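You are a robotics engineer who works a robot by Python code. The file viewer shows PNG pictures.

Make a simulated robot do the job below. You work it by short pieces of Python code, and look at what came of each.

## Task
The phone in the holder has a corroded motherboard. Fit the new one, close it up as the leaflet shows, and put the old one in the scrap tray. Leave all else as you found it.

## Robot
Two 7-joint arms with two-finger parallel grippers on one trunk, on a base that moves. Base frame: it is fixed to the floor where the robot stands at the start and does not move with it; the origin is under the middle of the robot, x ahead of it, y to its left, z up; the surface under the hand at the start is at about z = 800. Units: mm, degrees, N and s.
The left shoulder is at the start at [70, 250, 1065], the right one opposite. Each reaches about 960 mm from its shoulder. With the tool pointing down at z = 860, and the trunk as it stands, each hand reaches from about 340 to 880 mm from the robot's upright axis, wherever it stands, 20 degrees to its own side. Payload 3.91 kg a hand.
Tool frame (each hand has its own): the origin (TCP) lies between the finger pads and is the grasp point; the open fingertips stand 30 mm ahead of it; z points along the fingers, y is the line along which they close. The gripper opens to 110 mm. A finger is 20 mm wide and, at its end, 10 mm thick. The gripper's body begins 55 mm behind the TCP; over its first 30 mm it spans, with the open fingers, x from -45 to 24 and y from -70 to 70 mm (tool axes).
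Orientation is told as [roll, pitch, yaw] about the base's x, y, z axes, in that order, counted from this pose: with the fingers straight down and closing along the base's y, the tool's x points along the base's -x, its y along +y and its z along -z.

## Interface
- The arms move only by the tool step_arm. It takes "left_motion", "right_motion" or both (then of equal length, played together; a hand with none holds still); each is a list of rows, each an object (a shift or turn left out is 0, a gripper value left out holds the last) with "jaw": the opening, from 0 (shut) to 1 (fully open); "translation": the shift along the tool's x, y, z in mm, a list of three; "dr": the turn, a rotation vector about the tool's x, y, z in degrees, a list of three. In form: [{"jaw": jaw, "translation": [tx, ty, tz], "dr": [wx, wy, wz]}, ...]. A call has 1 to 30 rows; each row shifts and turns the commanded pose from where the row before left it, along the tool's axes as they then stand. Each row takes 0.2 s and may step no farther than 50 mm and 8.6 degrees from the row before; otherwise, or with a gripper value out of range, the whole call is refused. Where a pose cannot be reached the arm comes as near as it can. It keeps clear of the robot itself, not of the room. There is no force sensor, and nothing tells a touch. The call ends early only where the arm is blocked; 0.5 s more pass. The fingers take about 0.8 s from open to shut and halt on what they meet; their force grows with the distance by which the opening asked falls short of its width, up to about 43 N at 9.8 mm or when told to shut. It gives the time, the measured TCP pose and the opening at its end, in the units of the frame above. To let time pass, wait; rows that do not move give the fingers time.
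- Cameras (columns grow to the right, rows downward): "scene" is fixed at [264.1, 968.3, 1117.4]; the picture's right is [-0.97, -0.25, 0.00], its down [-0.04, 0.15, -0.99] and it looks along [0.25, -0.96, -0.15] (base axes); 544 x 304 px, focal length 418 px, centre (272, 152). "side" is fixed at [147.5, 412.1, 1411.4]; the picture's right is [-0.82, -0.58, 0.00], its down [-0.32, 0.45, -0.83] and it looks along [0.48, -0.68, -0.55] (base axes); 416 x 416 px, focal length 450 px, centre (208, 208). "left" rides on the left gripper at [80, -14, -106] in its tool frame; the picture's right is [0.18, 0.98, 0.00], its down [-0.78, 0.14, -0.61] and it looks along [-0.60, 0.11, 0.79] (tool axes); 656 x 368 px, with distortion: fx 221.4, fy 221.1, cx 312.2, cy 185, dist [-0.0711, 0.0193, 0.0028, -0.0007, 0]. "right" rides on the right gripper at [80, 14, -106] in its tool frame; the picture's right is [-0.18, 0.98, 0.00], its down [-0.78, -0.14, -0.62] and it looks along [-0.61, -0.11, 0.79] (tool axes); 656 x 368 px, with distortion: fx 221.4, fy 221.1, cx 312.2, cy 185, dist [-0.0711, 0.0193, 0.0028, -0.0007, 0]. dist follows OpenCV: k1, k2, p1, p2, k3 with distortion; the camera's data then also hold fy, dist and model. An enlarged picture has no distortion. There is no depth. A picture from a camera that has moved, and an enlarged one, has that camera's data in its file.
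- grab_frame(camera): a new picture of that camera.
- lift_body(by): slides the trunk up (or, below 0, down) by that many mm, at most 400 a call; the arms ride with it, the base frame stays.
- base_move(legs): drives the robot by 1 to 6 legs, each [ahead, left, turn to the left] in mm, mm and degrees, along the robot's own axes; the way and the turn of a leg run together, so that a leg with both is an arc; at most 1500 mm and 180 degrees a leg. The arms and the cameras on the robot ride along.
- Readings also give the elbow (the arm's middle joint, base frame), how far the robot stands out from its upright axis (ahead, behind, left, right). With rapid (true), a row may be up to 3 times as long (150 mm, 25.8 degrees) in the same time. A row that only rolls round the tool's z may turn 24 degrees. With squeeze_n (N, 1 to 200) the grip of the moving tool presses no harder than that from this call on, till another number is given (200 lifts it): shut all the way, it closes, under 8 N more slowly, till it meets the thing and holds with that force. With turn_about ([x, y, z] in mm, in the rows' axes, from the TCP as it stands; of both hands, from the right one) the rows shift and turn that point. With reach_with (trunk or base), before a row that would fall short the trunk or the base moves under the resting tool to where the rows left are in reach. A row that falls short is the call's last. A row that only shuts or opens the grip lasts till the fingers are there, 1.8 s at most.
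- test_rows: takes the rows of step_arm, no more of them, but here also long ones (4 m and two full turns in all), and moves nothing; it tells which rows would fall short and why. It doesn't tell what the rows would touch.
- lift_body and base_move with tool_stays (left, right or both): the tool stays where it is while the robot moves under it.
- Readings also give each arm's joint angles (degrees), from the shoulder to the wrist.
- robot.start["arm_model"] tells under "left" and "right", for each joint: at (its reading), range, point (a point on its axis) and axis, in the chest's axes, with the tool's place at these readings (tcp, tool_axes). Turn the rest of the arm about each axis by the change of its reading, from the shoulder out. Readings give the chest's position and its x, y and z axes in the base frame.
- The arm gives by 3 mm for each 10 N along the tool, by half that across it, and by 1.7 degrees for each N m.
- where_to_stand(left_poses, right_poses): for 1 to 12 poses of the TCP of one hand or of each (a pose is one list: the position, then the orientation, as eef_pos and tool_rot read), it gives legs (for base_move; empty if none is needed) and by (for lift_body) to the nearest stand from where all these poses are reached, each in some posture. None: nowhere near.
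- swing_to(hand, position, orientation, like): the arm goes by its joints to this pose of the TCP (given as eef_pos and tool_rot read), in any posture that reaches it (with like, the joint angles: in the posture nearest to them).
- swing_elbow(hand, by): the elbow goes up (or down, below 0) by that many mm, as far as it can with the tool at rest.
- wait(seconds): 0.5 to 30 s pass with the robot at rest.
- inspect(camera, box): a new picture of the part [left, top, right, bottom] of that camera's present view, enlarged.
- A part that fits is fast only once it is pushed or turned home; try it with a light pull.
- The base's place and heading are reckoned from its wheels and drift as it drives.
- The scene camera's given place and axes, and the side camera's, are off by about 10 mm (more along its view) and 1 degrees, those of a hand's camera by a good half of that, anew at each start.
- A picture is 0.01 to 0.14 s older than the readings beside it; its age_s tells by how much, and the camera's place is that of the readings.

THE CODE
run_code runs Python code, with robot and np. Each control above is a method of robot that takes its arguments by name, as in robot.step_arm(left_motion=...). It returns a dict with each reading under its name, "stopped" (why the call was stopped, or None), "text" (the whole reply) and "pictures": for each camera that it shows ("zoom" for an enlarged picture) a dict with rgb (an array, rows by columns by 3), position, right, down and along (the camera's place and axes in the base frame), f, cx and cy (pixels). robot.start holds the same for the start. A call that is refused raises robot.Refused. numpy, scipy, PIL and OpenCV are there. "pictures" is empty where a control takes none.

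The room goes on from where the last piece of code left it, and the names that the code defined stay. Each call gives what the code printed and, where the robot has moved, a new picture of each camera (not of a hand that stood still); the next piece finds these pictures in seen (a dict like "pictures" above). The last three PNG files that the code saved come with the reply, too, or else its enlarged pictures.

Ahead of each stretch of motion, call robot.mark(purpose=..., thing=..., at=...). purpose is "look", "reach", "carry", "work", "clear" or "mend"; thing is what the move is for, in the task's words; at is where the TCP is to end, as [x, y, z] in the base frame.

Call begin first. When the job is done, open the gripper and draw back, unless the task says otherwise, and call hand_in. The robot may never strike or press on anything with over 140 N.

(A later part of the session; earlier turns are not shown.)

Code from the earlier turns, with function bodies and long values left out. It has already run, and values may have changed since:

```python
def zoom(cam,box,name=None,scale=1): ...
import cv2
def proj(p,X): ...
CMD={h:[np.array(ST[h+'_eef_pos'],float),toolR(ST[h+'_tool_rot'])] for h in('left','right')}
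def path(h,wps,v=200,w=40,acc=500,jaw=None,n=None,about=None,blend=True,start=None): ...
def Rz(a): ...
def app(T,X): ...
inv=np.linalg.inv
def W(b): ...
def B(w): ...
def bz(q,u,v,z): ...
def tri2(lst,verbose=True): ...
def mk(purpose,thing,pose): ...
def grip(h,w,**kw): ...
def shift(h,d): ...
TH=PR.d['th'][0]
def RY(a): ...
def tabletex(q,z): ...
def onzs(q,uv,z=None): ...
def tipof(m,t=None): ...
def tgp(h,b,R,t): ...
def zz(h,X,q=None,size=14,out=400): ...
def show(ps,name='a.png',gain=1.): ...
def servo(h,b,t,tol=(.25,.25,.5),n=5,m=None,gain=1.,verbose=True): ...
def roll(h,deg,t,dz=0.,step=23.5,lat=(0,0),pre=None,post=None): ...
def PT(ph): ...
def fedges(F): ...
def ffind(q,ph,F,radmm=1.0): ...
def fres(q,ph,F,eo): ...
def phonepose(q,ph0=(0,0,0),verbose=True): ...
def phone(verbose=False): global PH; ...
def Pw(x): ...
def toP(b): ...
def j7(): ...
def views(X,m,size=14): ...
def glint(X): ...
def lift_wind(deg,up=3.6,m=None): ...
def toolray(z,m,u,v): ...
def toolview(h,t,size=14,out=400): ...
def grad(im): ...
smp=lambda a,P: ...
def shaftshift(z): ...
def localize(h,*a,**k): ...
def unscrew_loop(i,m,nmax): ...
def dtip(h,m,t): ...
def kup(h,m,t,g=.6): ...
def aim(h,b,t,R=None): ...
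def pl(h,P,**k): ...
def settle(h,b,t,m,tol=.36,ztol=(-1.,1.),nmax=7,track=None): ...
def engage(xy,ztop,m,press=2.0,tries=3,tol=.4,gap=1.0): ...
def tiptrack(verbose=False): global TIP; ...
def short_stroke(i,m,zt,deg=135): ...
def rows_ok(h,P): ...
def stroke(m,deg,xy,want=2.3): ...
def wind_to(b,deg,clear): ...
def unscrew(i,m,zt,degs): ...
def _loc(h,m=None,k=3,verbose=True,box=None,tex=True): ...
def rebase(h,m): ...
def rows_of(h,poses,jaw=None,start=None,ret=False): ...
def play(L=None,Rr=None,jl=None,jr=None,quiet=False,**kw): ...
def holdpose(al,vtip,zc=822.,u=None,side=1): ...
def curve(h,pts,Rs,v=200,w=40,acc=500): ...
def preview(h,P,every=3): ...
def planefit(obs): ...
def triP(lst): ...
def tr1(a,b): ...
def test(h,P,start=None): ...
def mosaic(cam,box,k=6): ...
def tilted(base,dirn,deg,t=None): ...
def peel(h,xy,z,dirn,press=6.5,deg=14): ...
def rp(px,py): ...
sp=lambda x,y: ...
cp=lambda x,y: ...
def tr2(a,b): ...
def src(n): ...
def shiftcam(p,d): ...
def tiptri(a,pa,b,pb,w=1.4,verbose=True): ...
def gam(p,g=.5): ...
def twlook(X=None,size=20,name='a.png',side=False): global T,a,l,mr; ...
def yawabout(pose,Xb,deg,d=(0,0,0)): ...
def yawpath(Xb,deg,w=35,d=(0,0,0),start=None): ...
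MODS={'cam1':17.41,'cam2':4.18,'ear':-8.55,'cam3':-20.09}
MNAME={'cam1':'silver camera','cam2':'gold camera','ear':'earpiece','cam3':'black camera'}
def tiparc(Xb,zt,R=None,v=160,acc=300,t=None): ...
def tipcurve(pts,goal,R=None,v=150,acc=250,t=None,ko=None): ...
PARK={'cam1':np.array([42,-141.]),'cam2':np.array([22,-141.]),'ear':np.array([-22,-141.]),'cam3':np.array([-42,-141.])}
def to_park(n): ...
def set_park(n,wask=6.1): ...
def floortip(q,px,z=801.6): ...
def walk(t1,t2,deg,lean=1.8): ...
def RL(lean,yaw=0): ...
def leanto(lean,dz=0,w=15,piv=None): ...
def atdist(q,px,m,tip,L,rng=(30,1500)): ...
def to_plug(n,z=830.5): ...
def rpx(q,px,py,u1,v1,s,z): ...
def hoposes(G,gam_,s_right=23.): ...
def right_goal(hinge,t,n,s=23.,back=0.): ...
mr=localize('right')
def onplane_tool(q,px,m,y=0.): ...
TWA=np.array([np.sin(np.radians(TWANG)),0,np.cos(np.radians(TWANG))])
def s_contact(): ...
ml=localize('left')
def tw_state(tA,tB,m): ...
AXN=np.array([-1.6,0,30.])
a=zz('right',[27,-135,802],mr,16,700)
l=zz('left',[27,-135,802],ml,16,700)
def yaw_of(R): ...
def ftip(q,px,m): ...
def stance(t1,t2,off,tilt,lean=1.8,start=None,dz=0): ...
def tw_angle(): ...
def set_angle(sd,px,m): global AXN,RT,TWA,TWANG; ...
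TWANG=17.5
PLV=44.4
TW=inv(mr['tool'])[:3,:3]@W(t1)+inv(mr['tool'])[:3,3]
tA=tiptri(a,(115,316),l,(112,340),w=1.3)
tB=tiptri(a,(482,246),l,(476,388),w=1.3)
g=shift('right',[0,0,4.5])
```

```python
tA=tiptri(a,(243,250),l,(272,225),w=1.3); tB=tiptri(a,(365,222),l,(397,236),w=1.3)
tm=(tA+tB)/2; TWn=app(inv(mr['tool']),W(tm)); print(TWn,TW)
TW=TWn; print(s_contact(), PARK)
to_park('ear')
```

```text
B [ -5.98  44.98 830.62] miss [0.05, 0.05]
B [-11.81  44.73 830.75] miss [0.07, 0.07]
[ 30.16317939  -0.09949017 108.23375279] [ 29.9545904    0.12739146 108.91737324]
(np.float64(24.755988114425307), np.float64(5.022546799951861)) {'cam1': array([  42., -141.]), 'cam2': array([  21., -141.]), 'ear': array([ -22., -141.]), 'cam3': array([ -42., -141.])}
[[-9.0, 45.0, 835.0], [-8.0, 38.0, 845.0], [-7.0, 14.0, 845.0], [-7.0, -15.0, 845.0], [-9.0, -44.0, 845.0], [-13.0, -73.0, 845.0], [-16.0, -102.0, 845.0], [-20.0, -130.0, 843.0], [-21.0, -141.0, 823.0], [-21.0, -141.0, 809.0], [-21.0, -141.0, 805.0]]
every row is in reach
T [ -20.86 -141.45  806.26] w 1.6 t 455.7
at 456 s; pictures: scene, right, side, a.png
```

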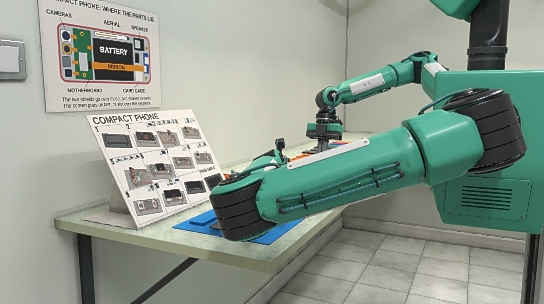

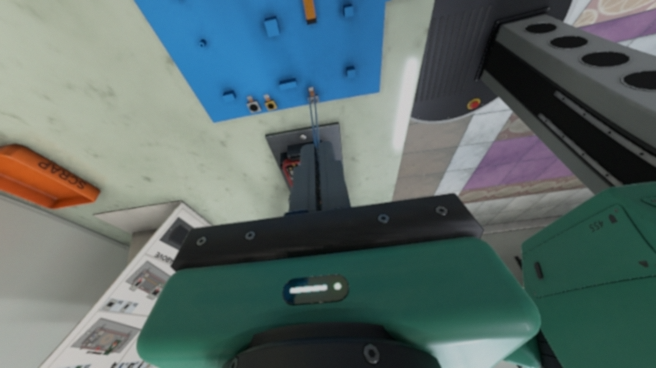

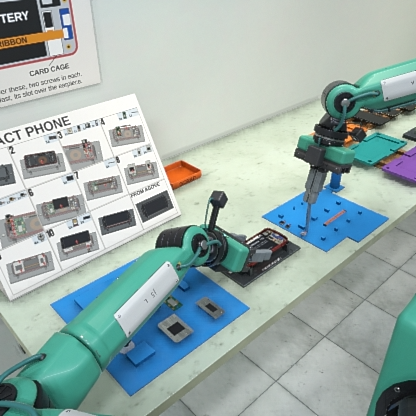

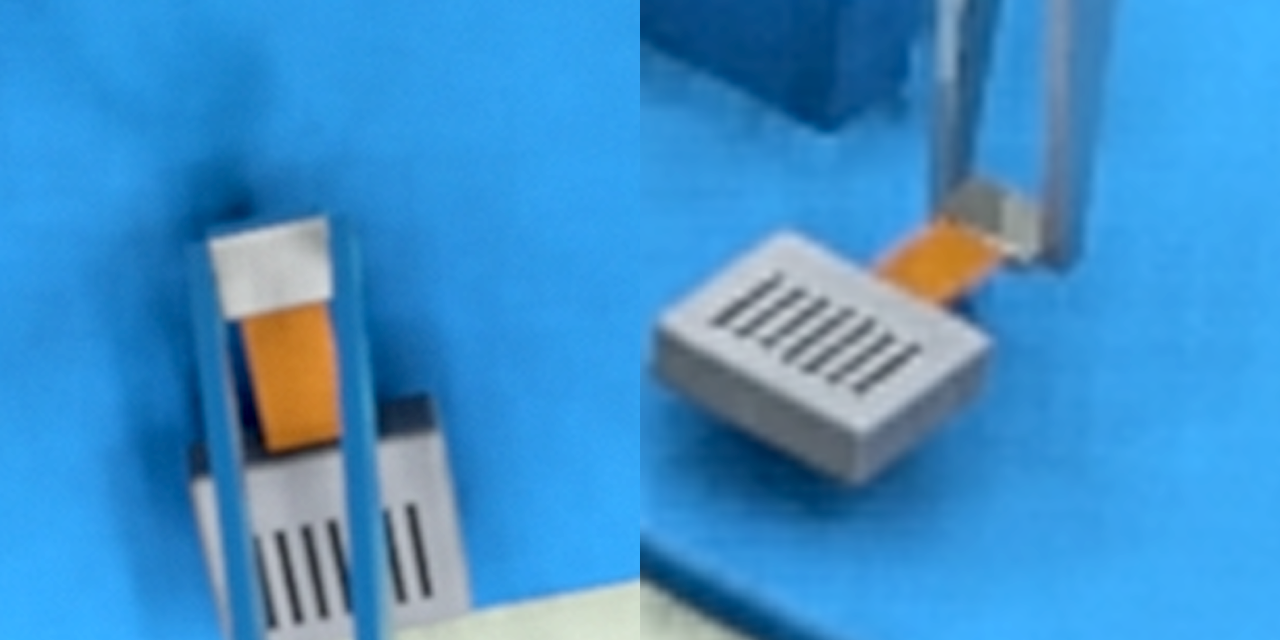

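```python
mk('carry','earpiece',shift('right',[0,0,-3.6]))
set_park('ear',3.6)
```

```text
right t 457.2 pos [ 439.4 -391.9  914.1] rot [-0.1, -16.6, 78.5] w 3.3 err [-3.3 -2.1  0.9] [-0.2  -0.05 -0.12] q [-37.5, 118.4, 31.4, 117.6, -60.8, 60.4, 129.4]
T [ -21.67 -141.44  802.81] w 3.3 t 457.2
at 457 s; pictures: scene, right, side, a.png
```

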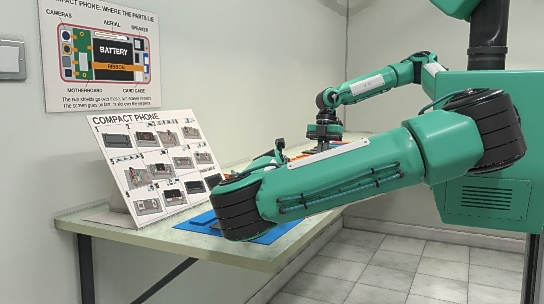

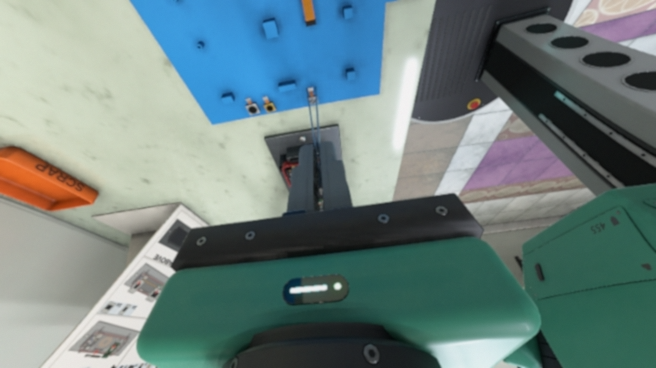

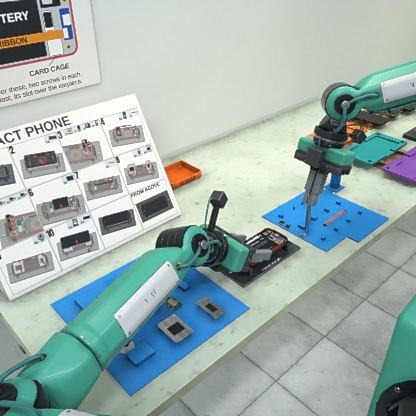

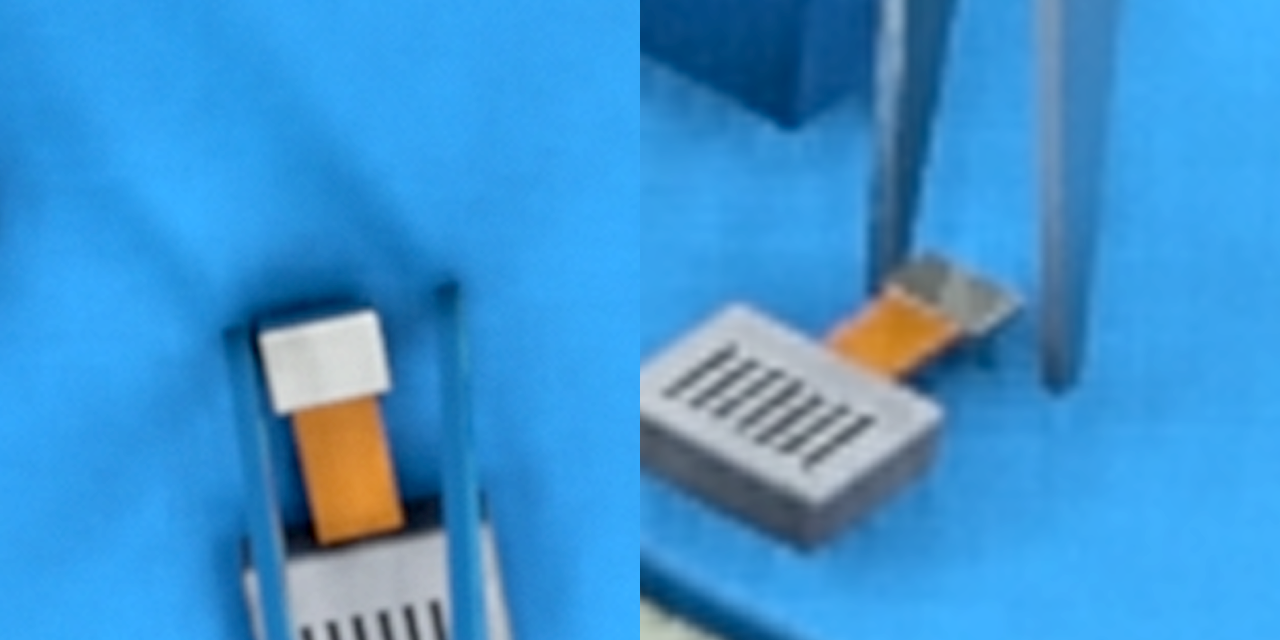

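```python
tA=ftip(a,(238,330),mr); tB=ftip(a,(449,286),mr); print(tA,tB)
s,g,off=tw_state(tA,tB,mr)
for px in [(257,331),(375,311),(390,390),(274,413)]: print(bz(a,*px,803.25).round(2))
sd=tw_angle(); show([sd['rgb']],'b.png')
```

```text
[ -17.47934741 -140.77541489  801.52365549] [ -26.22351433 -140.90317209  801.52306722]
s 23.4 gap 7.7 N 0.263 w 3.73 pad-tips [ 0.   1.7 83.5]
[ -18.34 -142.18  803.17]
[ -23.17 -142.05  803.17]
[ -23.19 -138.59  803.17]
[ -18.36 -138.56  803.18]
at 457 s; pictures: b.png
```

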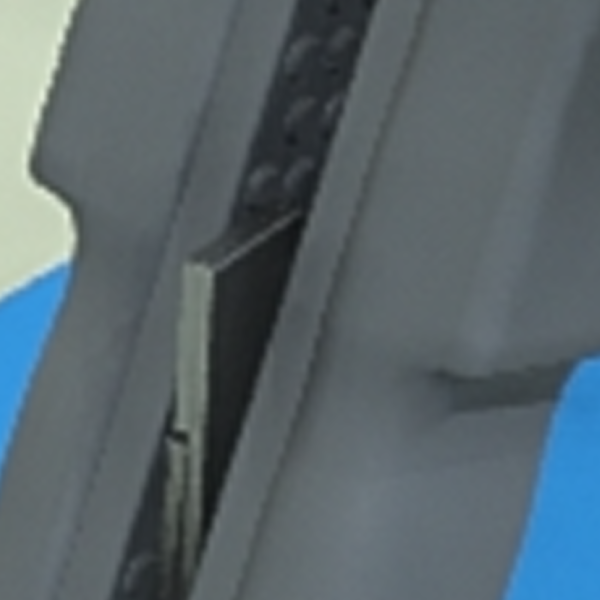

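```python
kup('right',mr,AXN,1.)
R_before=CMD['right'][1].copy()
s1=stance(tA,tB,off,3.5); P=path('right',[s1],w=20)+yawpath(tA,25,start=s1)
mk('clear','earpiece',P[-1])
if test('right',P):
    pl('right',P); twlook([-21.5,-142,802],26,side=True)
```

```text
every row is in reach
T [ -23.01 -144.09  802.77] w 3.3 t 459.3
at 459 s; pictures: scene, right, side, a.png
```

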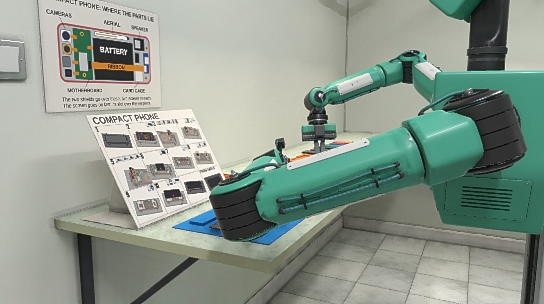

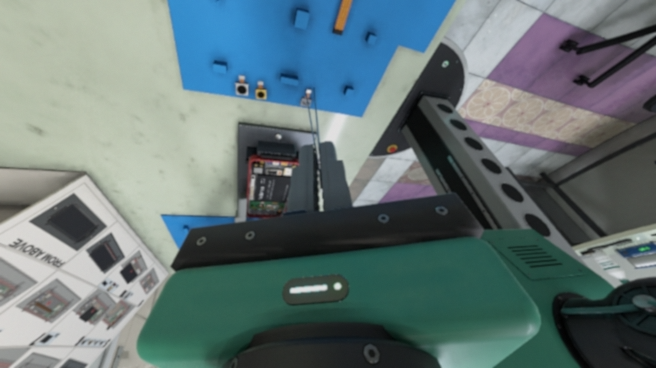

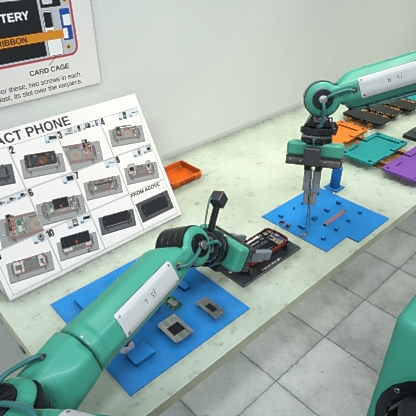

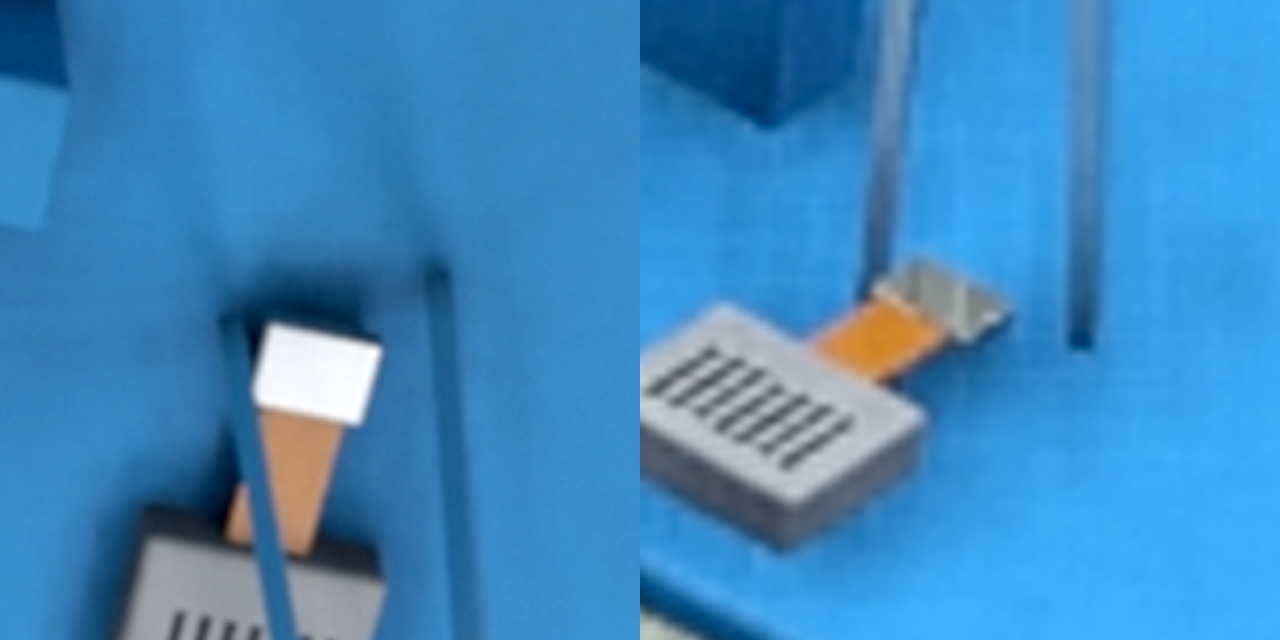

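```python
tA=ftip(a,(232,316),mr); tB=ftip(a,(438,269),mr); print(tA,tB)
s,g,off=tw_state(tA,tB,mr)
for px in [(269,322),(382,345),(361,424),(251,402)]: print(bz(a,*px,803.25).round(2))
```

```text
[ -18.32063472 -140.62341185  801.52373538] [ -26.0754025  -144.20602569  801.52136637]
s 23.6 gap 7.5 N 0.269 w 3.7 pad-tips [ 2.9  2.7 83.3]
[ -19.2  -142.12  803.17]
[ -23.96 -142.08  803.17]
[ -23.99 -138.6   803.17]
[ -19.3  -138.65  803.18]
at 459 s; pictures: none, as the robot has not moved
```

```python
kup('right',mr,AXN,1.)
s1=stance(tB,tA,off,3.5); P=path('right',[s1],w=20,v=40)+yawpath(tB,-26,start=s1)
mk('clear','earpiece',P[-1])
if test('right',P):
    pl('right',P); twlook([-22,-143,802],26,side=True)
```

```text
every row is in reach
T [ -24.68 -145.23  802.09] w 3.3 t 460.9
at 461 s; pictures: scene, right, side, a.png
```

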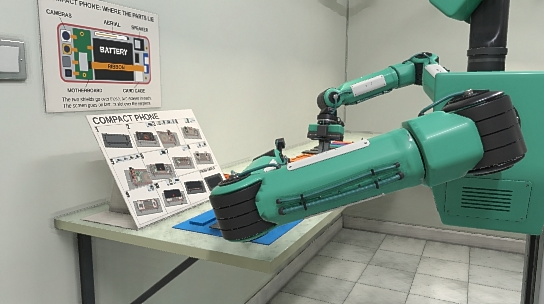

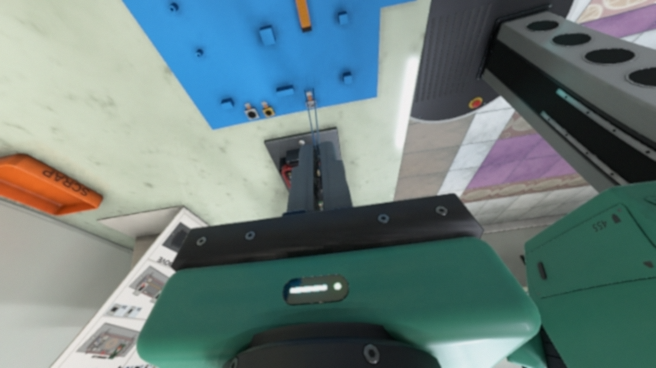

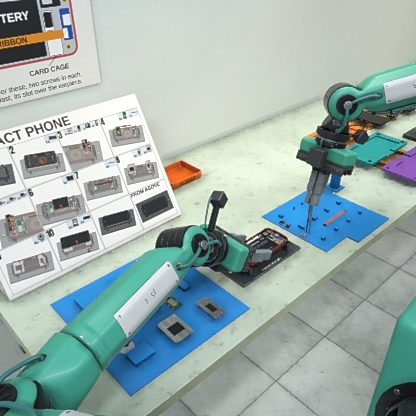

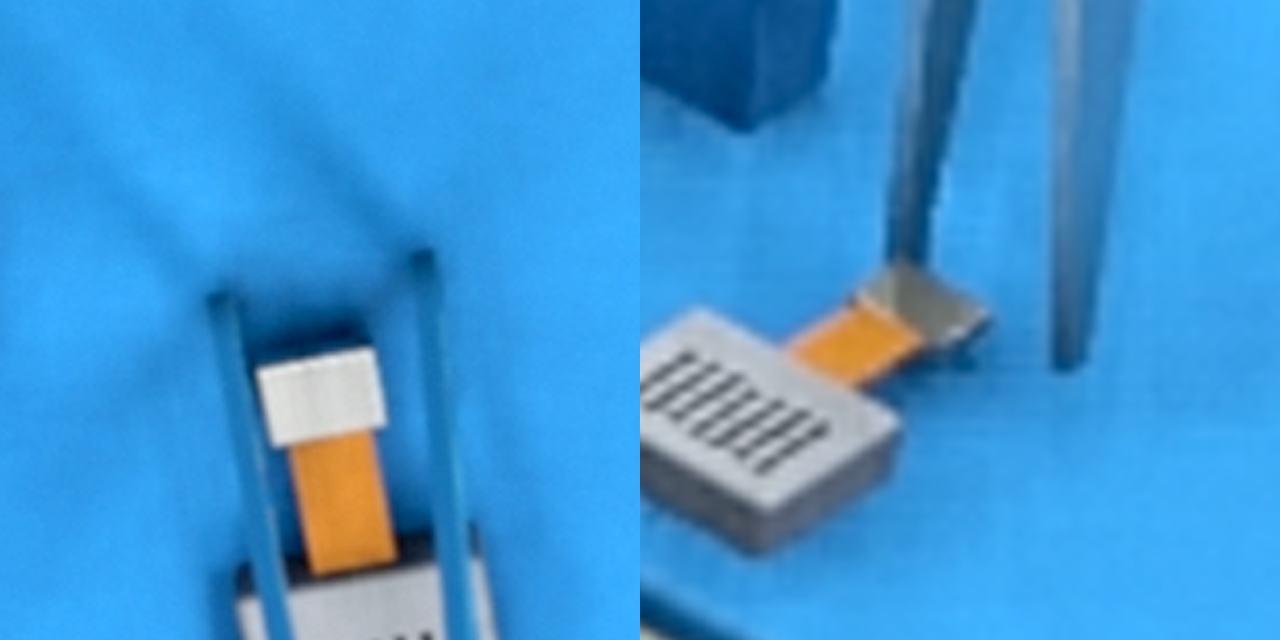

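```python
tA=ftip(a,(222,294),mr); tB=ftip(a,(421,252),mr); print(tA,tB)
s,g,off=tw_state(tA,tB,mr)
EAR_PARK=[bz(a,*px,803.25) for px in [(256,368),(372,346),(386,427),(273,448)]]; print(np.round(EAR_PARK,2))
sd=tw_angle(); show([sd['rgb']],'b.png')
```

```text
[ -18.30231324 -144.03976014  801.52186773] [ -26.51604357 -144.03243587  801.52138295]
s 24.1 gap 7.2 N 0.277 w 3.66 pad-tips [-2.2  1.2 82.8]
[[ -19.13 -142.22  803.17]
 [ -23.92 -142.12  803.17]
 [ -23.8  -138.51  803.17]
 [ -19.07 -138.62  803.18]]
at 461 s; pictures: b.png
```

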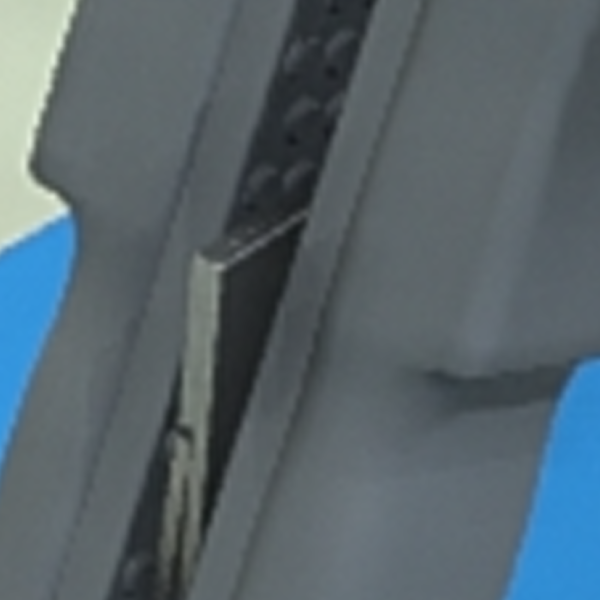

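```python
mk('clear','earpiece',CMD['right'])
grip('right',0,squeeze_n=4); grip('right',0,squeeze_n=35)
twlook([-23,-143,802],26,side=True); sd=tw_angle(); show([sd['rgb']],'b.png')
```

```text
right t 462.0 pos [ 435.7 -394.2  914.7] rot [0.1, -16.5, 77.3] w 1.8 err [-3.2 -0.6  1.6] [-0.19  0.16 -0.26] q [-36.6, 117.5, 31.0, 117.9, -61.1, 61.1, 130.5]
right t 462.6 pos [ 436.1 -393.8  914.7] rot [-0.1, -16.1, 77.3] w 1.3 err [-2.8 -0.2  1.6] [-0.62  0.06 -0.32] q [-36.6, 117.8, 30.9, 118.0, -61.5, 61.0, 130.8]
T [ -24.35 -145.74  802.03] w 1.3 t 462.6
at 463 s; pictures: scene, side, a.png, b.png
```

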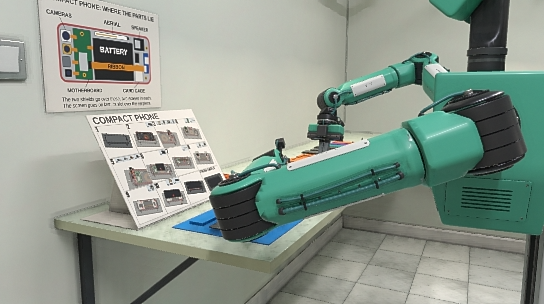

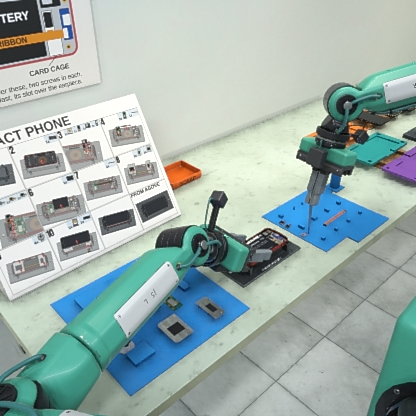

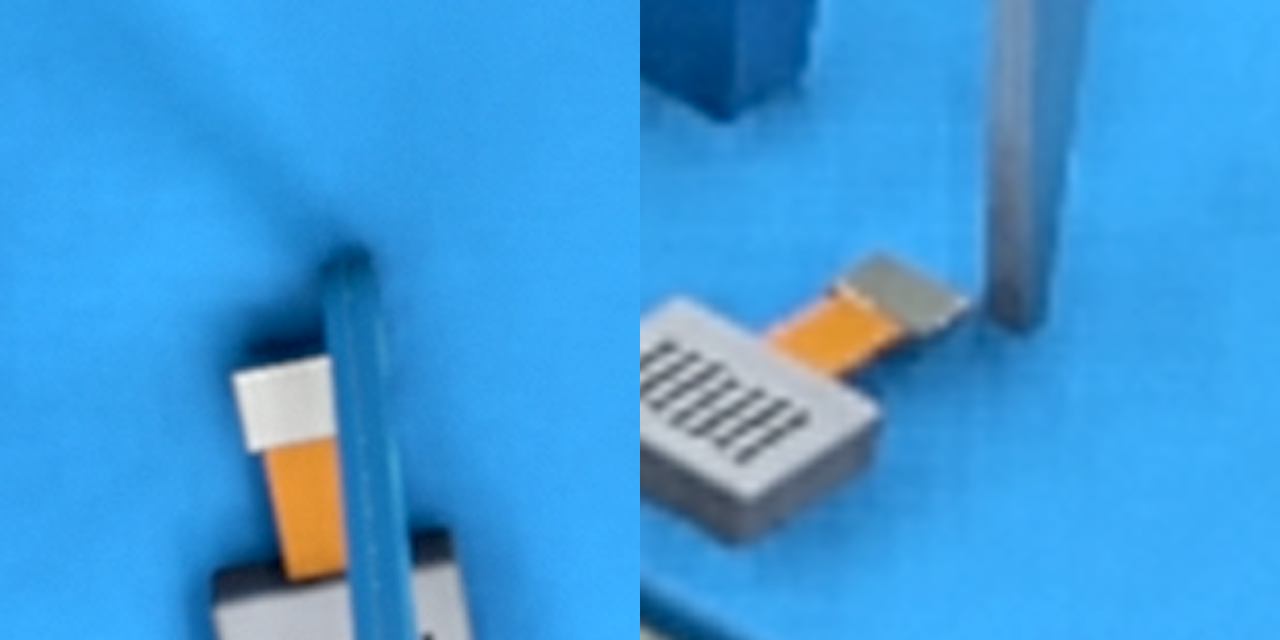

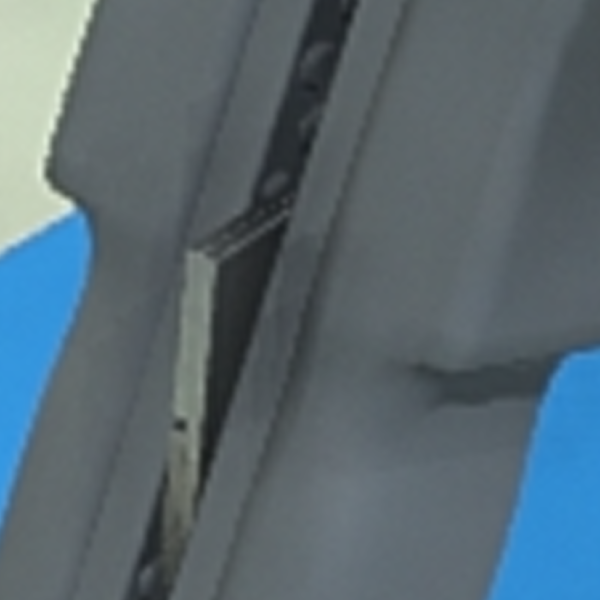

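```python
tm=ftip(a,(346,250),mr); print(tm)
TW=app(inv(mr['tool']),W(tm)); TW[1]=0; print(TW)
set_angle(sd,(202,255),mr)
RT=RL(TWANG-0.7)
MODS['cam3']=-19.8
to_plug('cam3',830.8)
```

```text
[ -24.56851618 -144.77498865  801.52110336]
[ 29.37716547   0.         108.98561528]
heel [-16.5   0.   -0.3] L 118.5 angle 20.6 s 22.8 axis x -0.3
[[-24.0, -145.0, 805.0], [-24.0, -147.0, 820.0], [-22.0, -141.0, 842.0], [-20.0, -112.0, 845.0], [-17.0, -81.0, 845.0], [-15.0, -50.0, 846.0], [-15.0, -19.0, 846.0], [-16.0, 12.0, 846.0], [-18.0, 37.0, 846.0], [-19.0, 44.0, 835.0], [-19.0, 44.0, 830.0]]
every row is in reach
T [-19.33  43.48 830.43] w 1.3 t 465.2
at 465 s; pictures: scene, right, side, a.png
```

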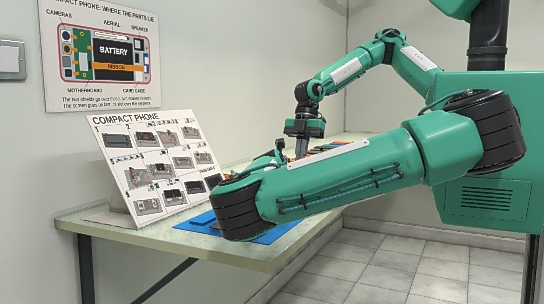

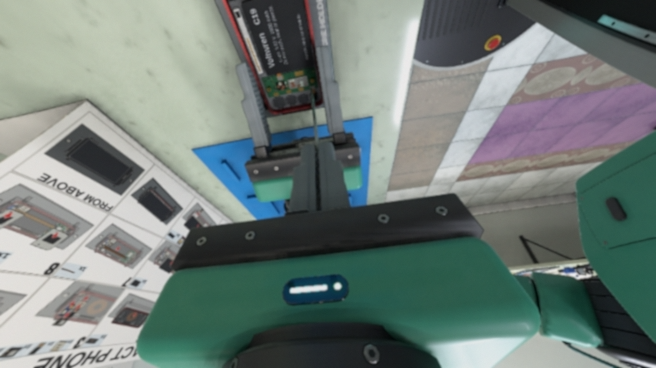

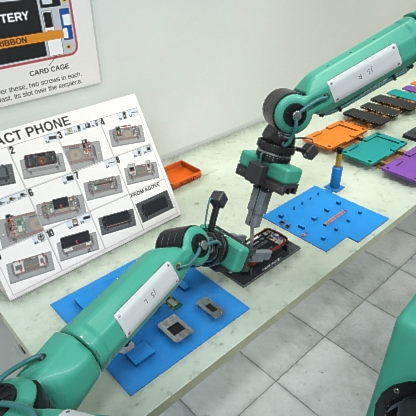

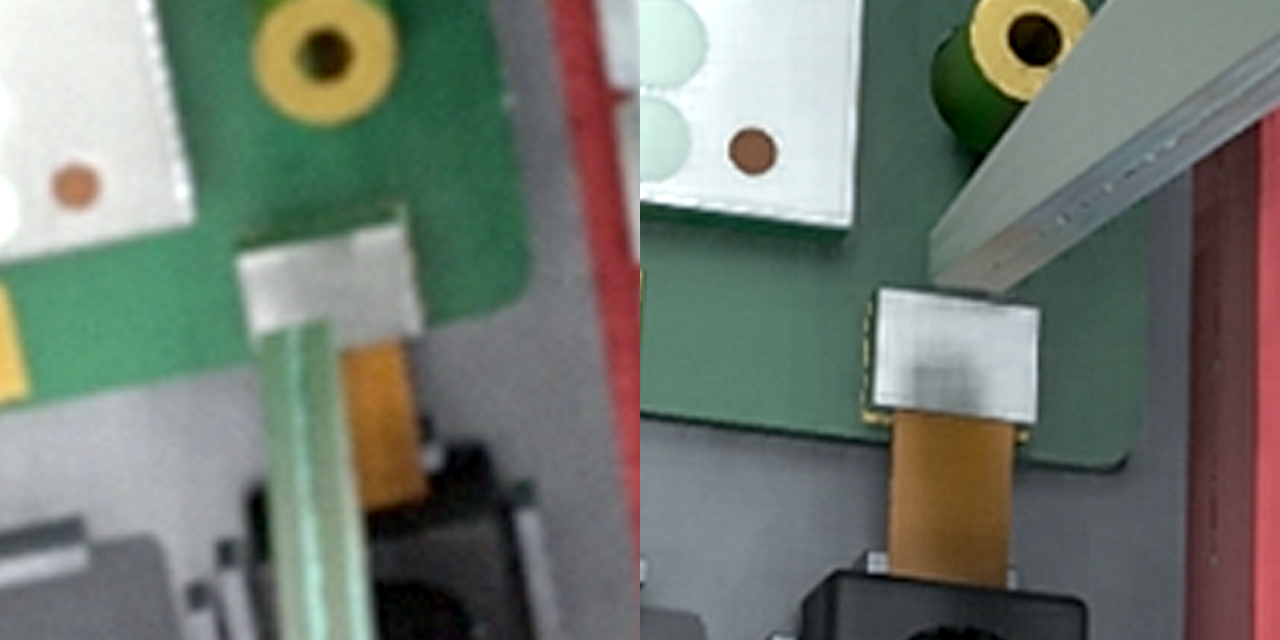

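```python
t1=tiptri(a,(292,326),l,(325,289),w=1.3); TW=app(inv(mr['tool']),W(t1)); print(TW)
Xc=B(app(mr['tool'],TW-62*TWA)); sd=zz('side',Xc,None,150,1100)
im=sd['rgb'].copy()
def dr(Pt,col,fr=mr['tool']):
    q=np.array([proj(sd,app(fr,np.array(p,float))) for p in Pt]); cv2.polylines(im,[np.round(q*16).astype(np.int32)],False,col,1,cv2.LINE_AA,4)
n_=np.array([TWA[2],0,-TWA[0]])
dr([TW-.65*n_,TW-45*TWA-4.45*n_,TW-117.5*TWA-4.45*n_,TW-117.5*TWA+4.45*n_,TW-45*TWA+4.45*n_,TW+.65*n_],(255,0,0))
dr([[-10,1,-20],[-10,1,30],[10,1,30],[10,1,-20]],(255,255,0))
show([im],'b.png'); print(sd['along'],Rz(-TH)@sd['along'])
```

```text
B [-19.41  43.55 830.87] miss [0.09, 0.09]
[ 29.16836584   0.07439568 108.59443188]
[ 0.49016313 -0.67962153 -0.54576065] [ 0.61514952 -0.56897836 -0.54576065]
at 465 s; pictures: b.png
```

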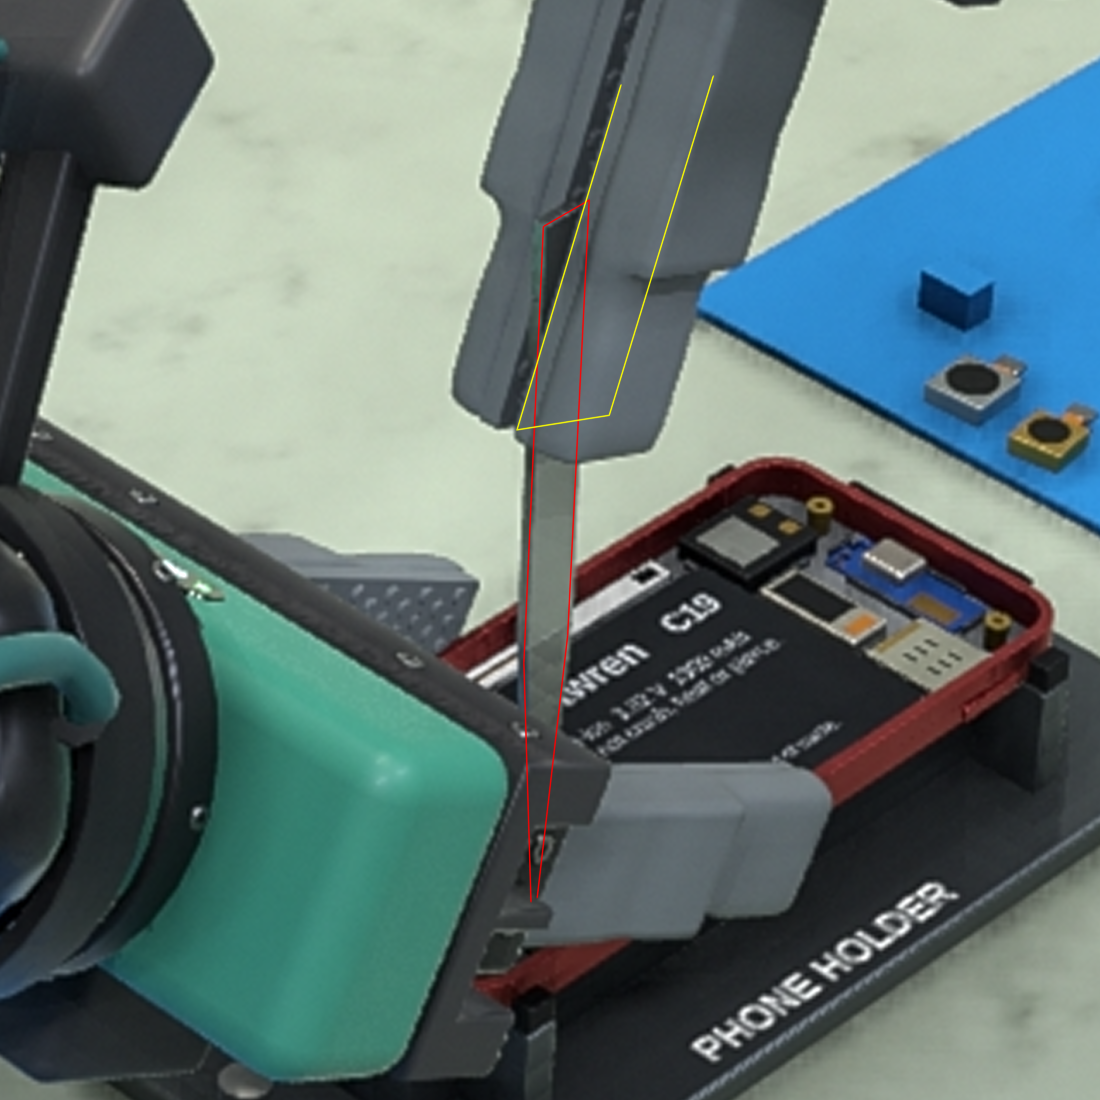

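```python
d=np.array([-19.9,44.4,828.4])-t1
g=shift('right',d); mk('reach',MNAME['cam3'],g)
pl('right',path('right',[g],v=10))
twlook([-20.4,PLV,828],18)
```

```text
T [-20.06  44.89 827.94] w 1.3 t 465.9
at 466 s; pictures: scene, side, a.png
```

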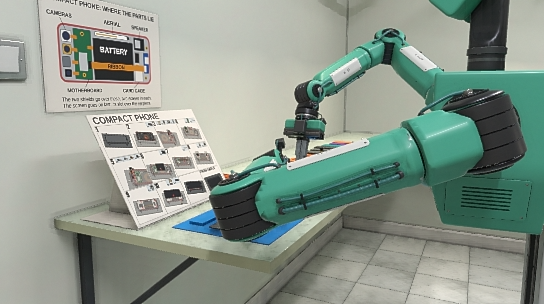

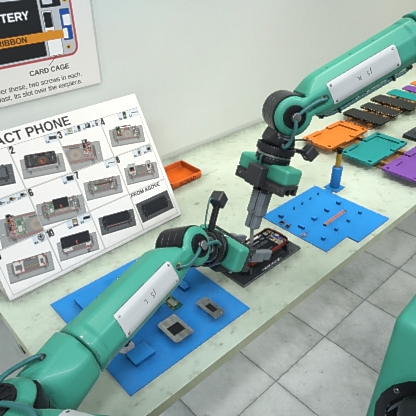

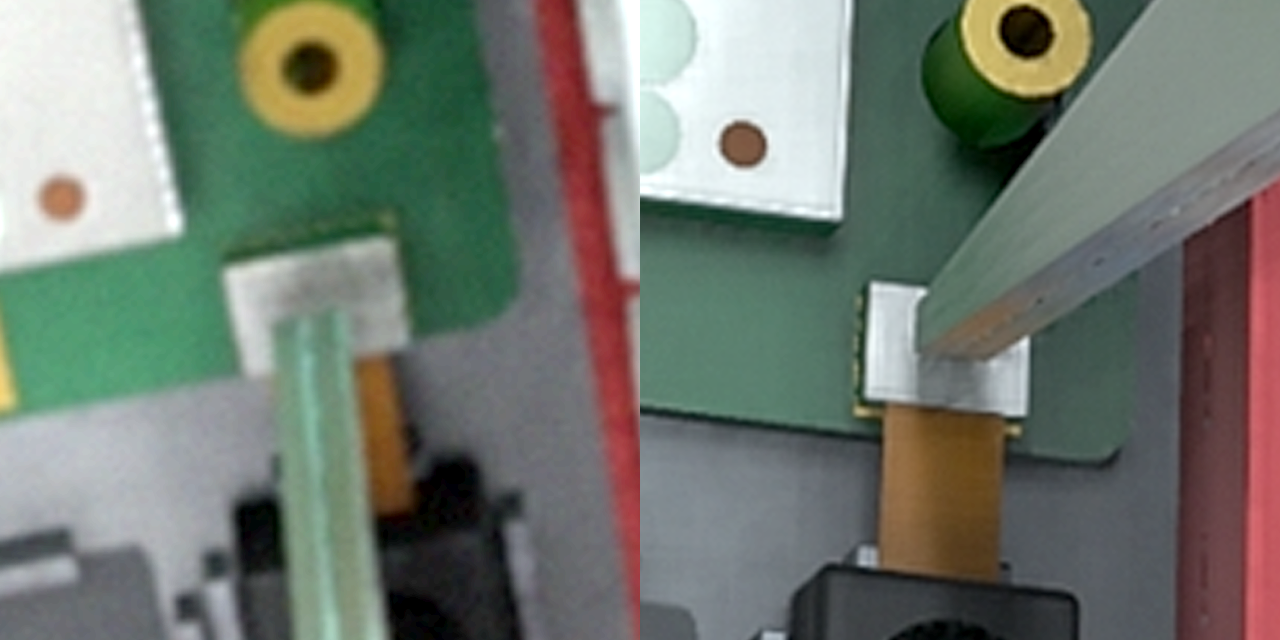

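```python
mk('reach',MNAME['cam3'],CMD['right'])
grip('right',3.5)
twlook([-20.4,PLV,827],18)
```

```text
right t 467.1 pos [ 478.5 -215.1  940.1] rot [-0.1, -19.4, 78.3] w 3.7 err [-1.8 -0.1 -0.4] [-0.52  0.03 -0.27] q [-45.4, 141.4, 44.0, 117.9, -52.7, 46.9, 146.2]
T [-20.05  44.88 827.32] w 3.7 t 467.1
at 467 s; pictures: scene, side, a.png
```

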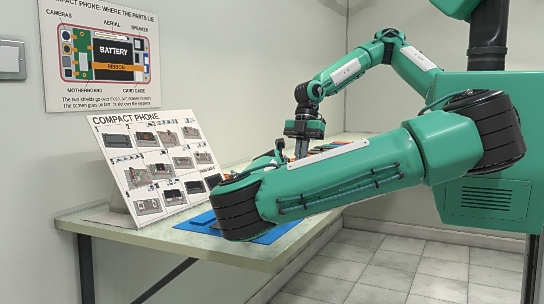

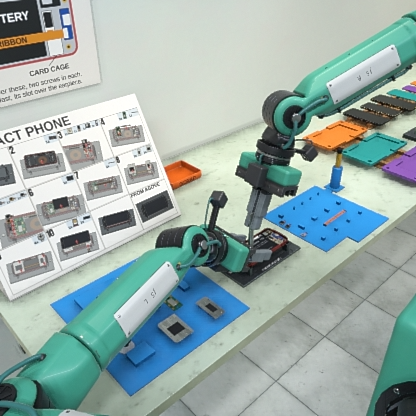

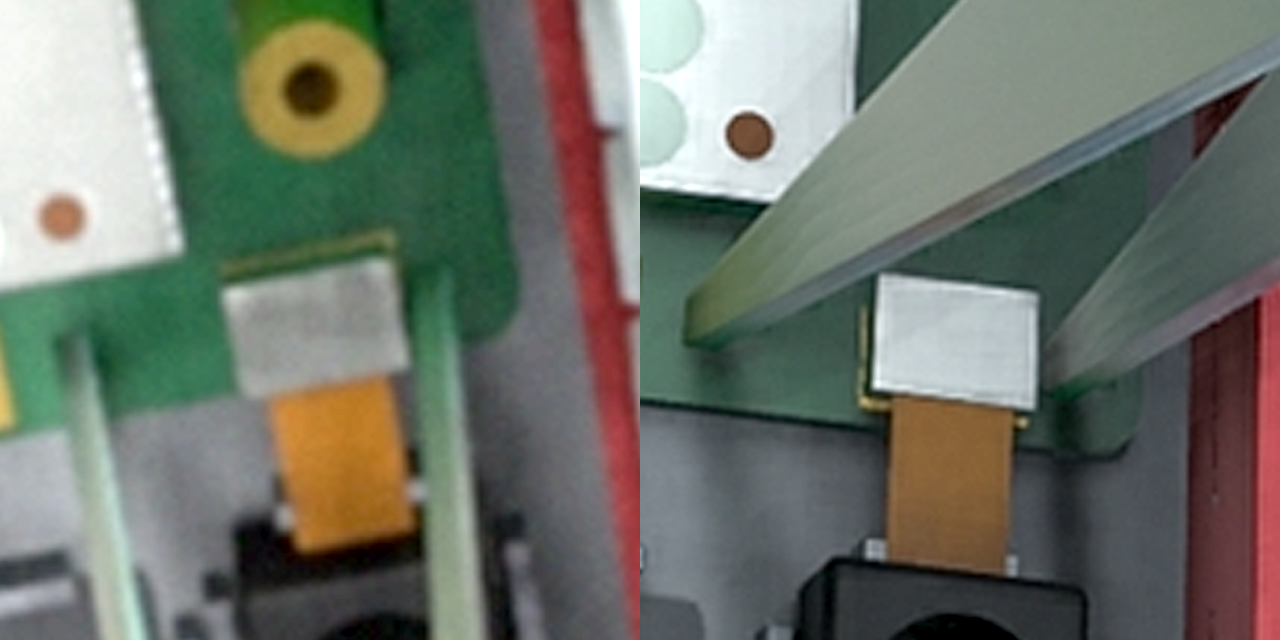

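```python
tA=tiptri(a,(76,336),l,(62,346),w=1.3); tB=tiptri(a,(431,266),l,(419,393),w=1.3)
s,g,off=tw_state(tA,tB,mr)
dz=s-24.3
g=shift('right',[-0.3,0,dz]); mk('reach',MNAME['cam3'],g)
pl('right',path('right',[g],v=12))
grip('right',0,squeeze_n=40)
twlook([-20.4,PLV,827],18)
```

```text
B [-13.42  45.04 825.52] miss [0.05, 0.05]
B [-23.71  45.05 825.53] miss [0.03, 0.03]
s 21.4 gap 9.3 N 0.215 w 3.9 pad-tips [-1.4  1.2 85.7]
right t 468.3 pos [ 478.4 -216.1  938.4] rot [0.0, -19.5, 78.2] w 1.0 err [-1.6 -1.1  0.7] [-0.4   0.1  -0.34] q [-45.6, 141.4, 43.8, 117.9, -52.7, 46.7, 146.1]
T [-20.47  44.46 825.29] w 1.0 t 468.3
at 468 s; pictures: scene, side, a.png
```

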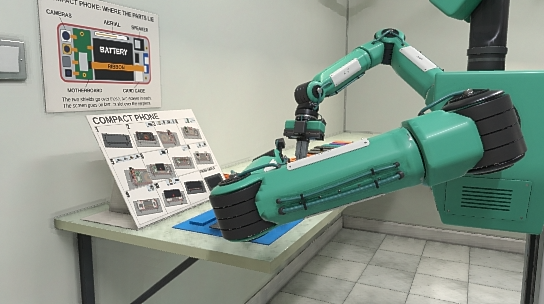

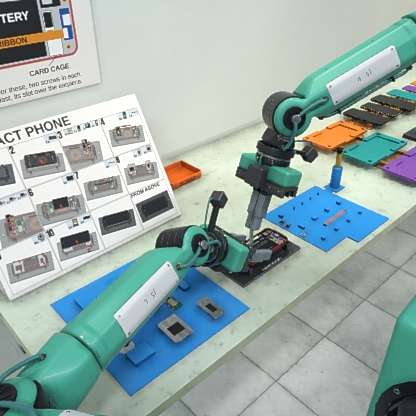

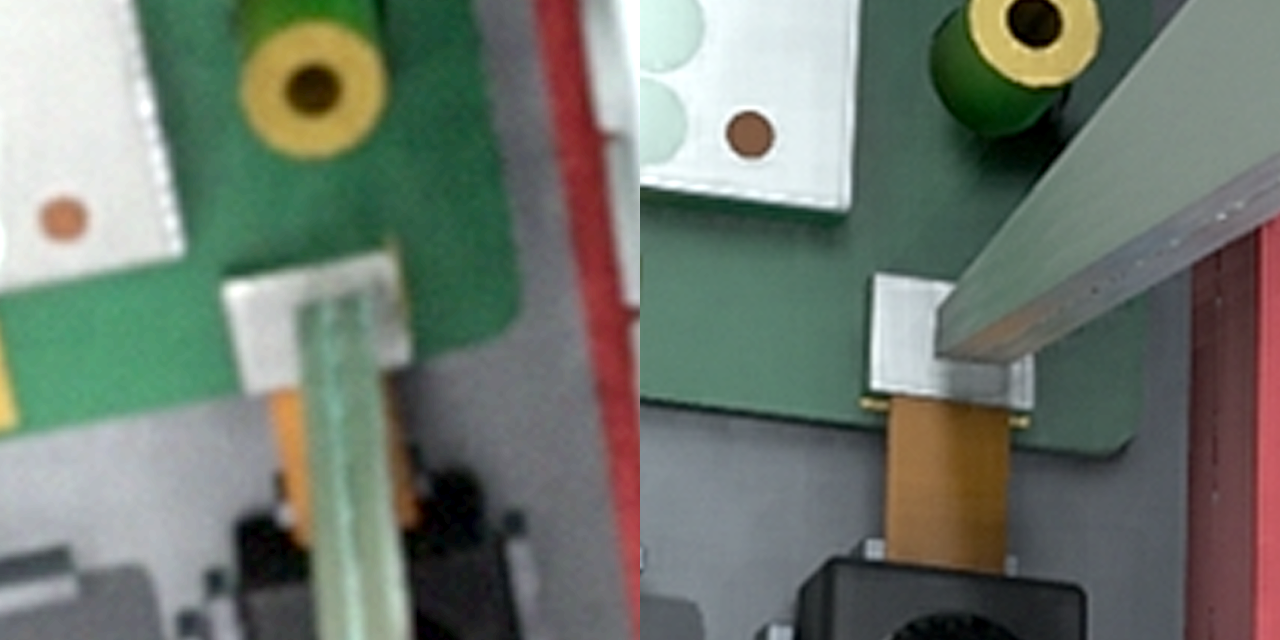

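```python
t1=tiptri(a,(336,297),l,(333,360),w=1.3); TWn=app(inv(mr['tool']),W(t1)); print(TWn,TW)
for pa,pb in [((222,285),(235,272)),((392,252),(397,290)),((411,361),(394,409)),((241,394),(231,391))]:
    tri2([(a,*pa),(l,*pb)])
sd=tw_angle(); show([sd['rgb'],gam(zz('left',[-20.4,52,827],ml,26,600),.7)],'b.png')
```

```text
B [-20.94  44.73 826.57] miss [0.0, 0.0]
[ 28.48951236   0.54705517 107.48167255] [ 29.16836584   0.07439568 108.59443188]
B [-17.94  43.14 826.46] miss [0.08, 0.08]
B [-22.72  43.09 826.52] miss [0.01, 0.01]
B [-22.72  46.54 826.52] miss [0.04, 0.04]
B [-17.92  46.59 826.5 ] miss [0.15, 0.15]
at 468 s; pictures: b.png
```

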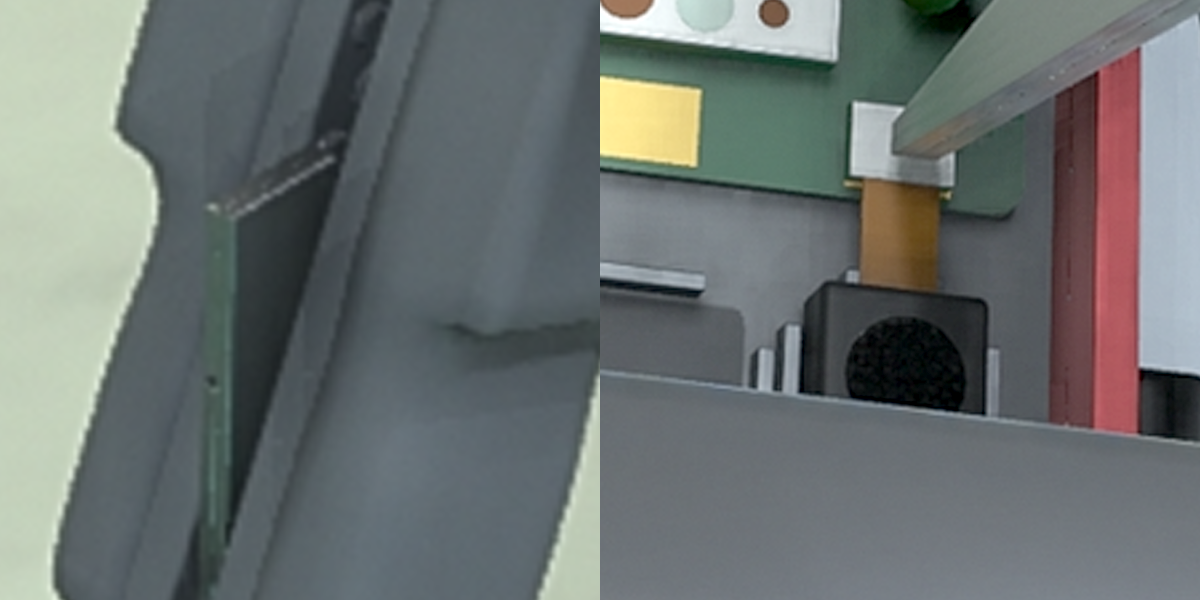

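```python
TW=TWn.copy(); TW[1]=0
mk('mend',MNAME['cam3'],CMD['right'])
grip('right',3.6)
twlook([-20.4,PLV,827],18)
```

```text
right t 469.2 pos [ 477.7 -215.1  936.5] rot [-0.3, -19.9, 78.4] w 4.2 err [-2.3 -0.1 -1.2] [-0.07 -0.25 -0.24] q [-45.5, 141.3, 43.7, 118.3, -53.1, 46.1, 146.3]
T [-19.99  45.38 825.85] w 4.2 t 469.2
at 469 s; pictures: scene, right, side, a.png
```

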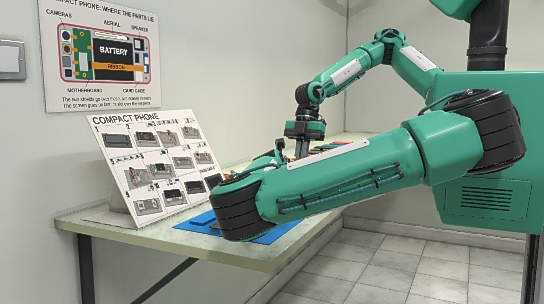

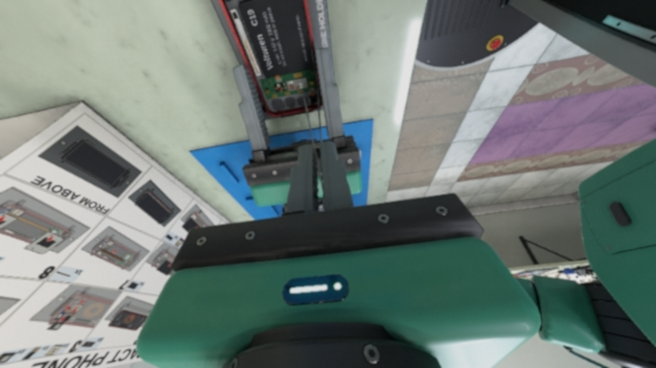

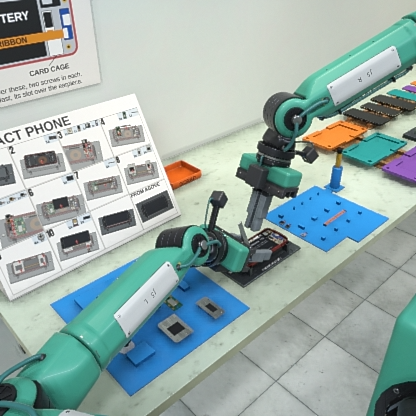

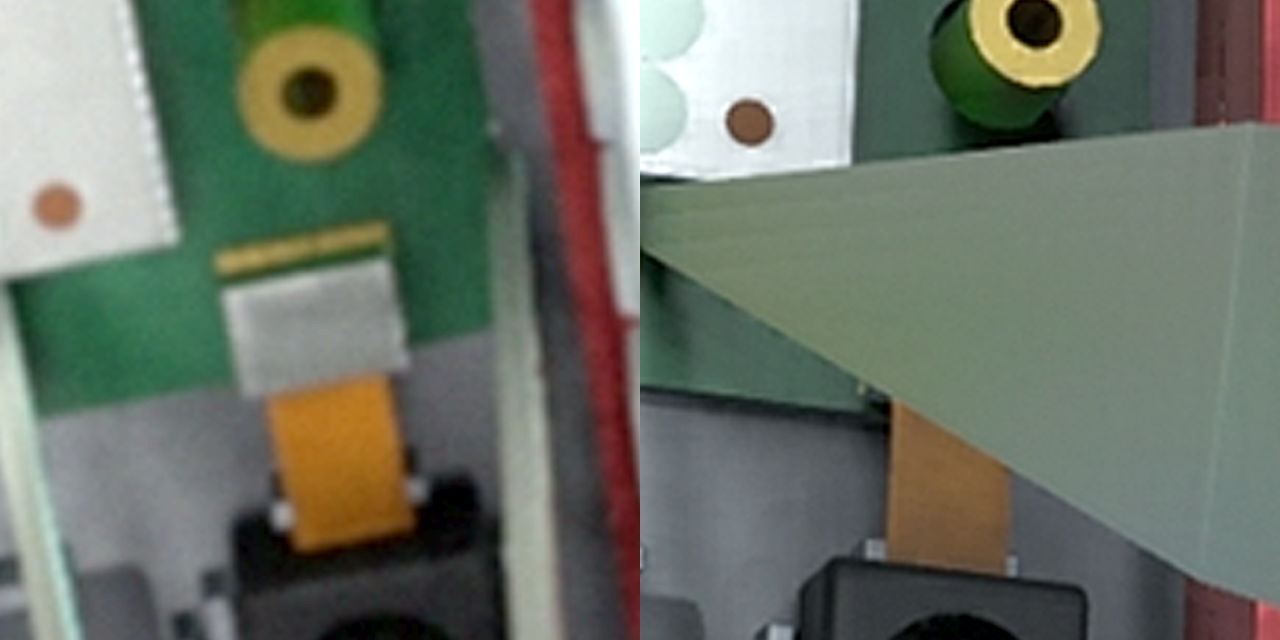

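```python
sd=zz('side',[-20,60,870],None,190,900)
lf=zoom('left',[130,0,530,368]) if False else robot.grab_frame(camera='left')['pictures']['left']
show([sd['rgb']],'b.png')
show([cv2.resize(lf['rgb'],None,fx=2,fy=2,interpolation=cv2.INTER_CUBIC)],'c.png')
sc=zz('scene',[-20,60,880],None,190,700); ar=zz('right',[-20,52,850],mr,70,700); show([sc['rgb'],ar['rgb']],'d.png')
```

```text
at 469 s; pictures: b.png, c.png, d.png
```

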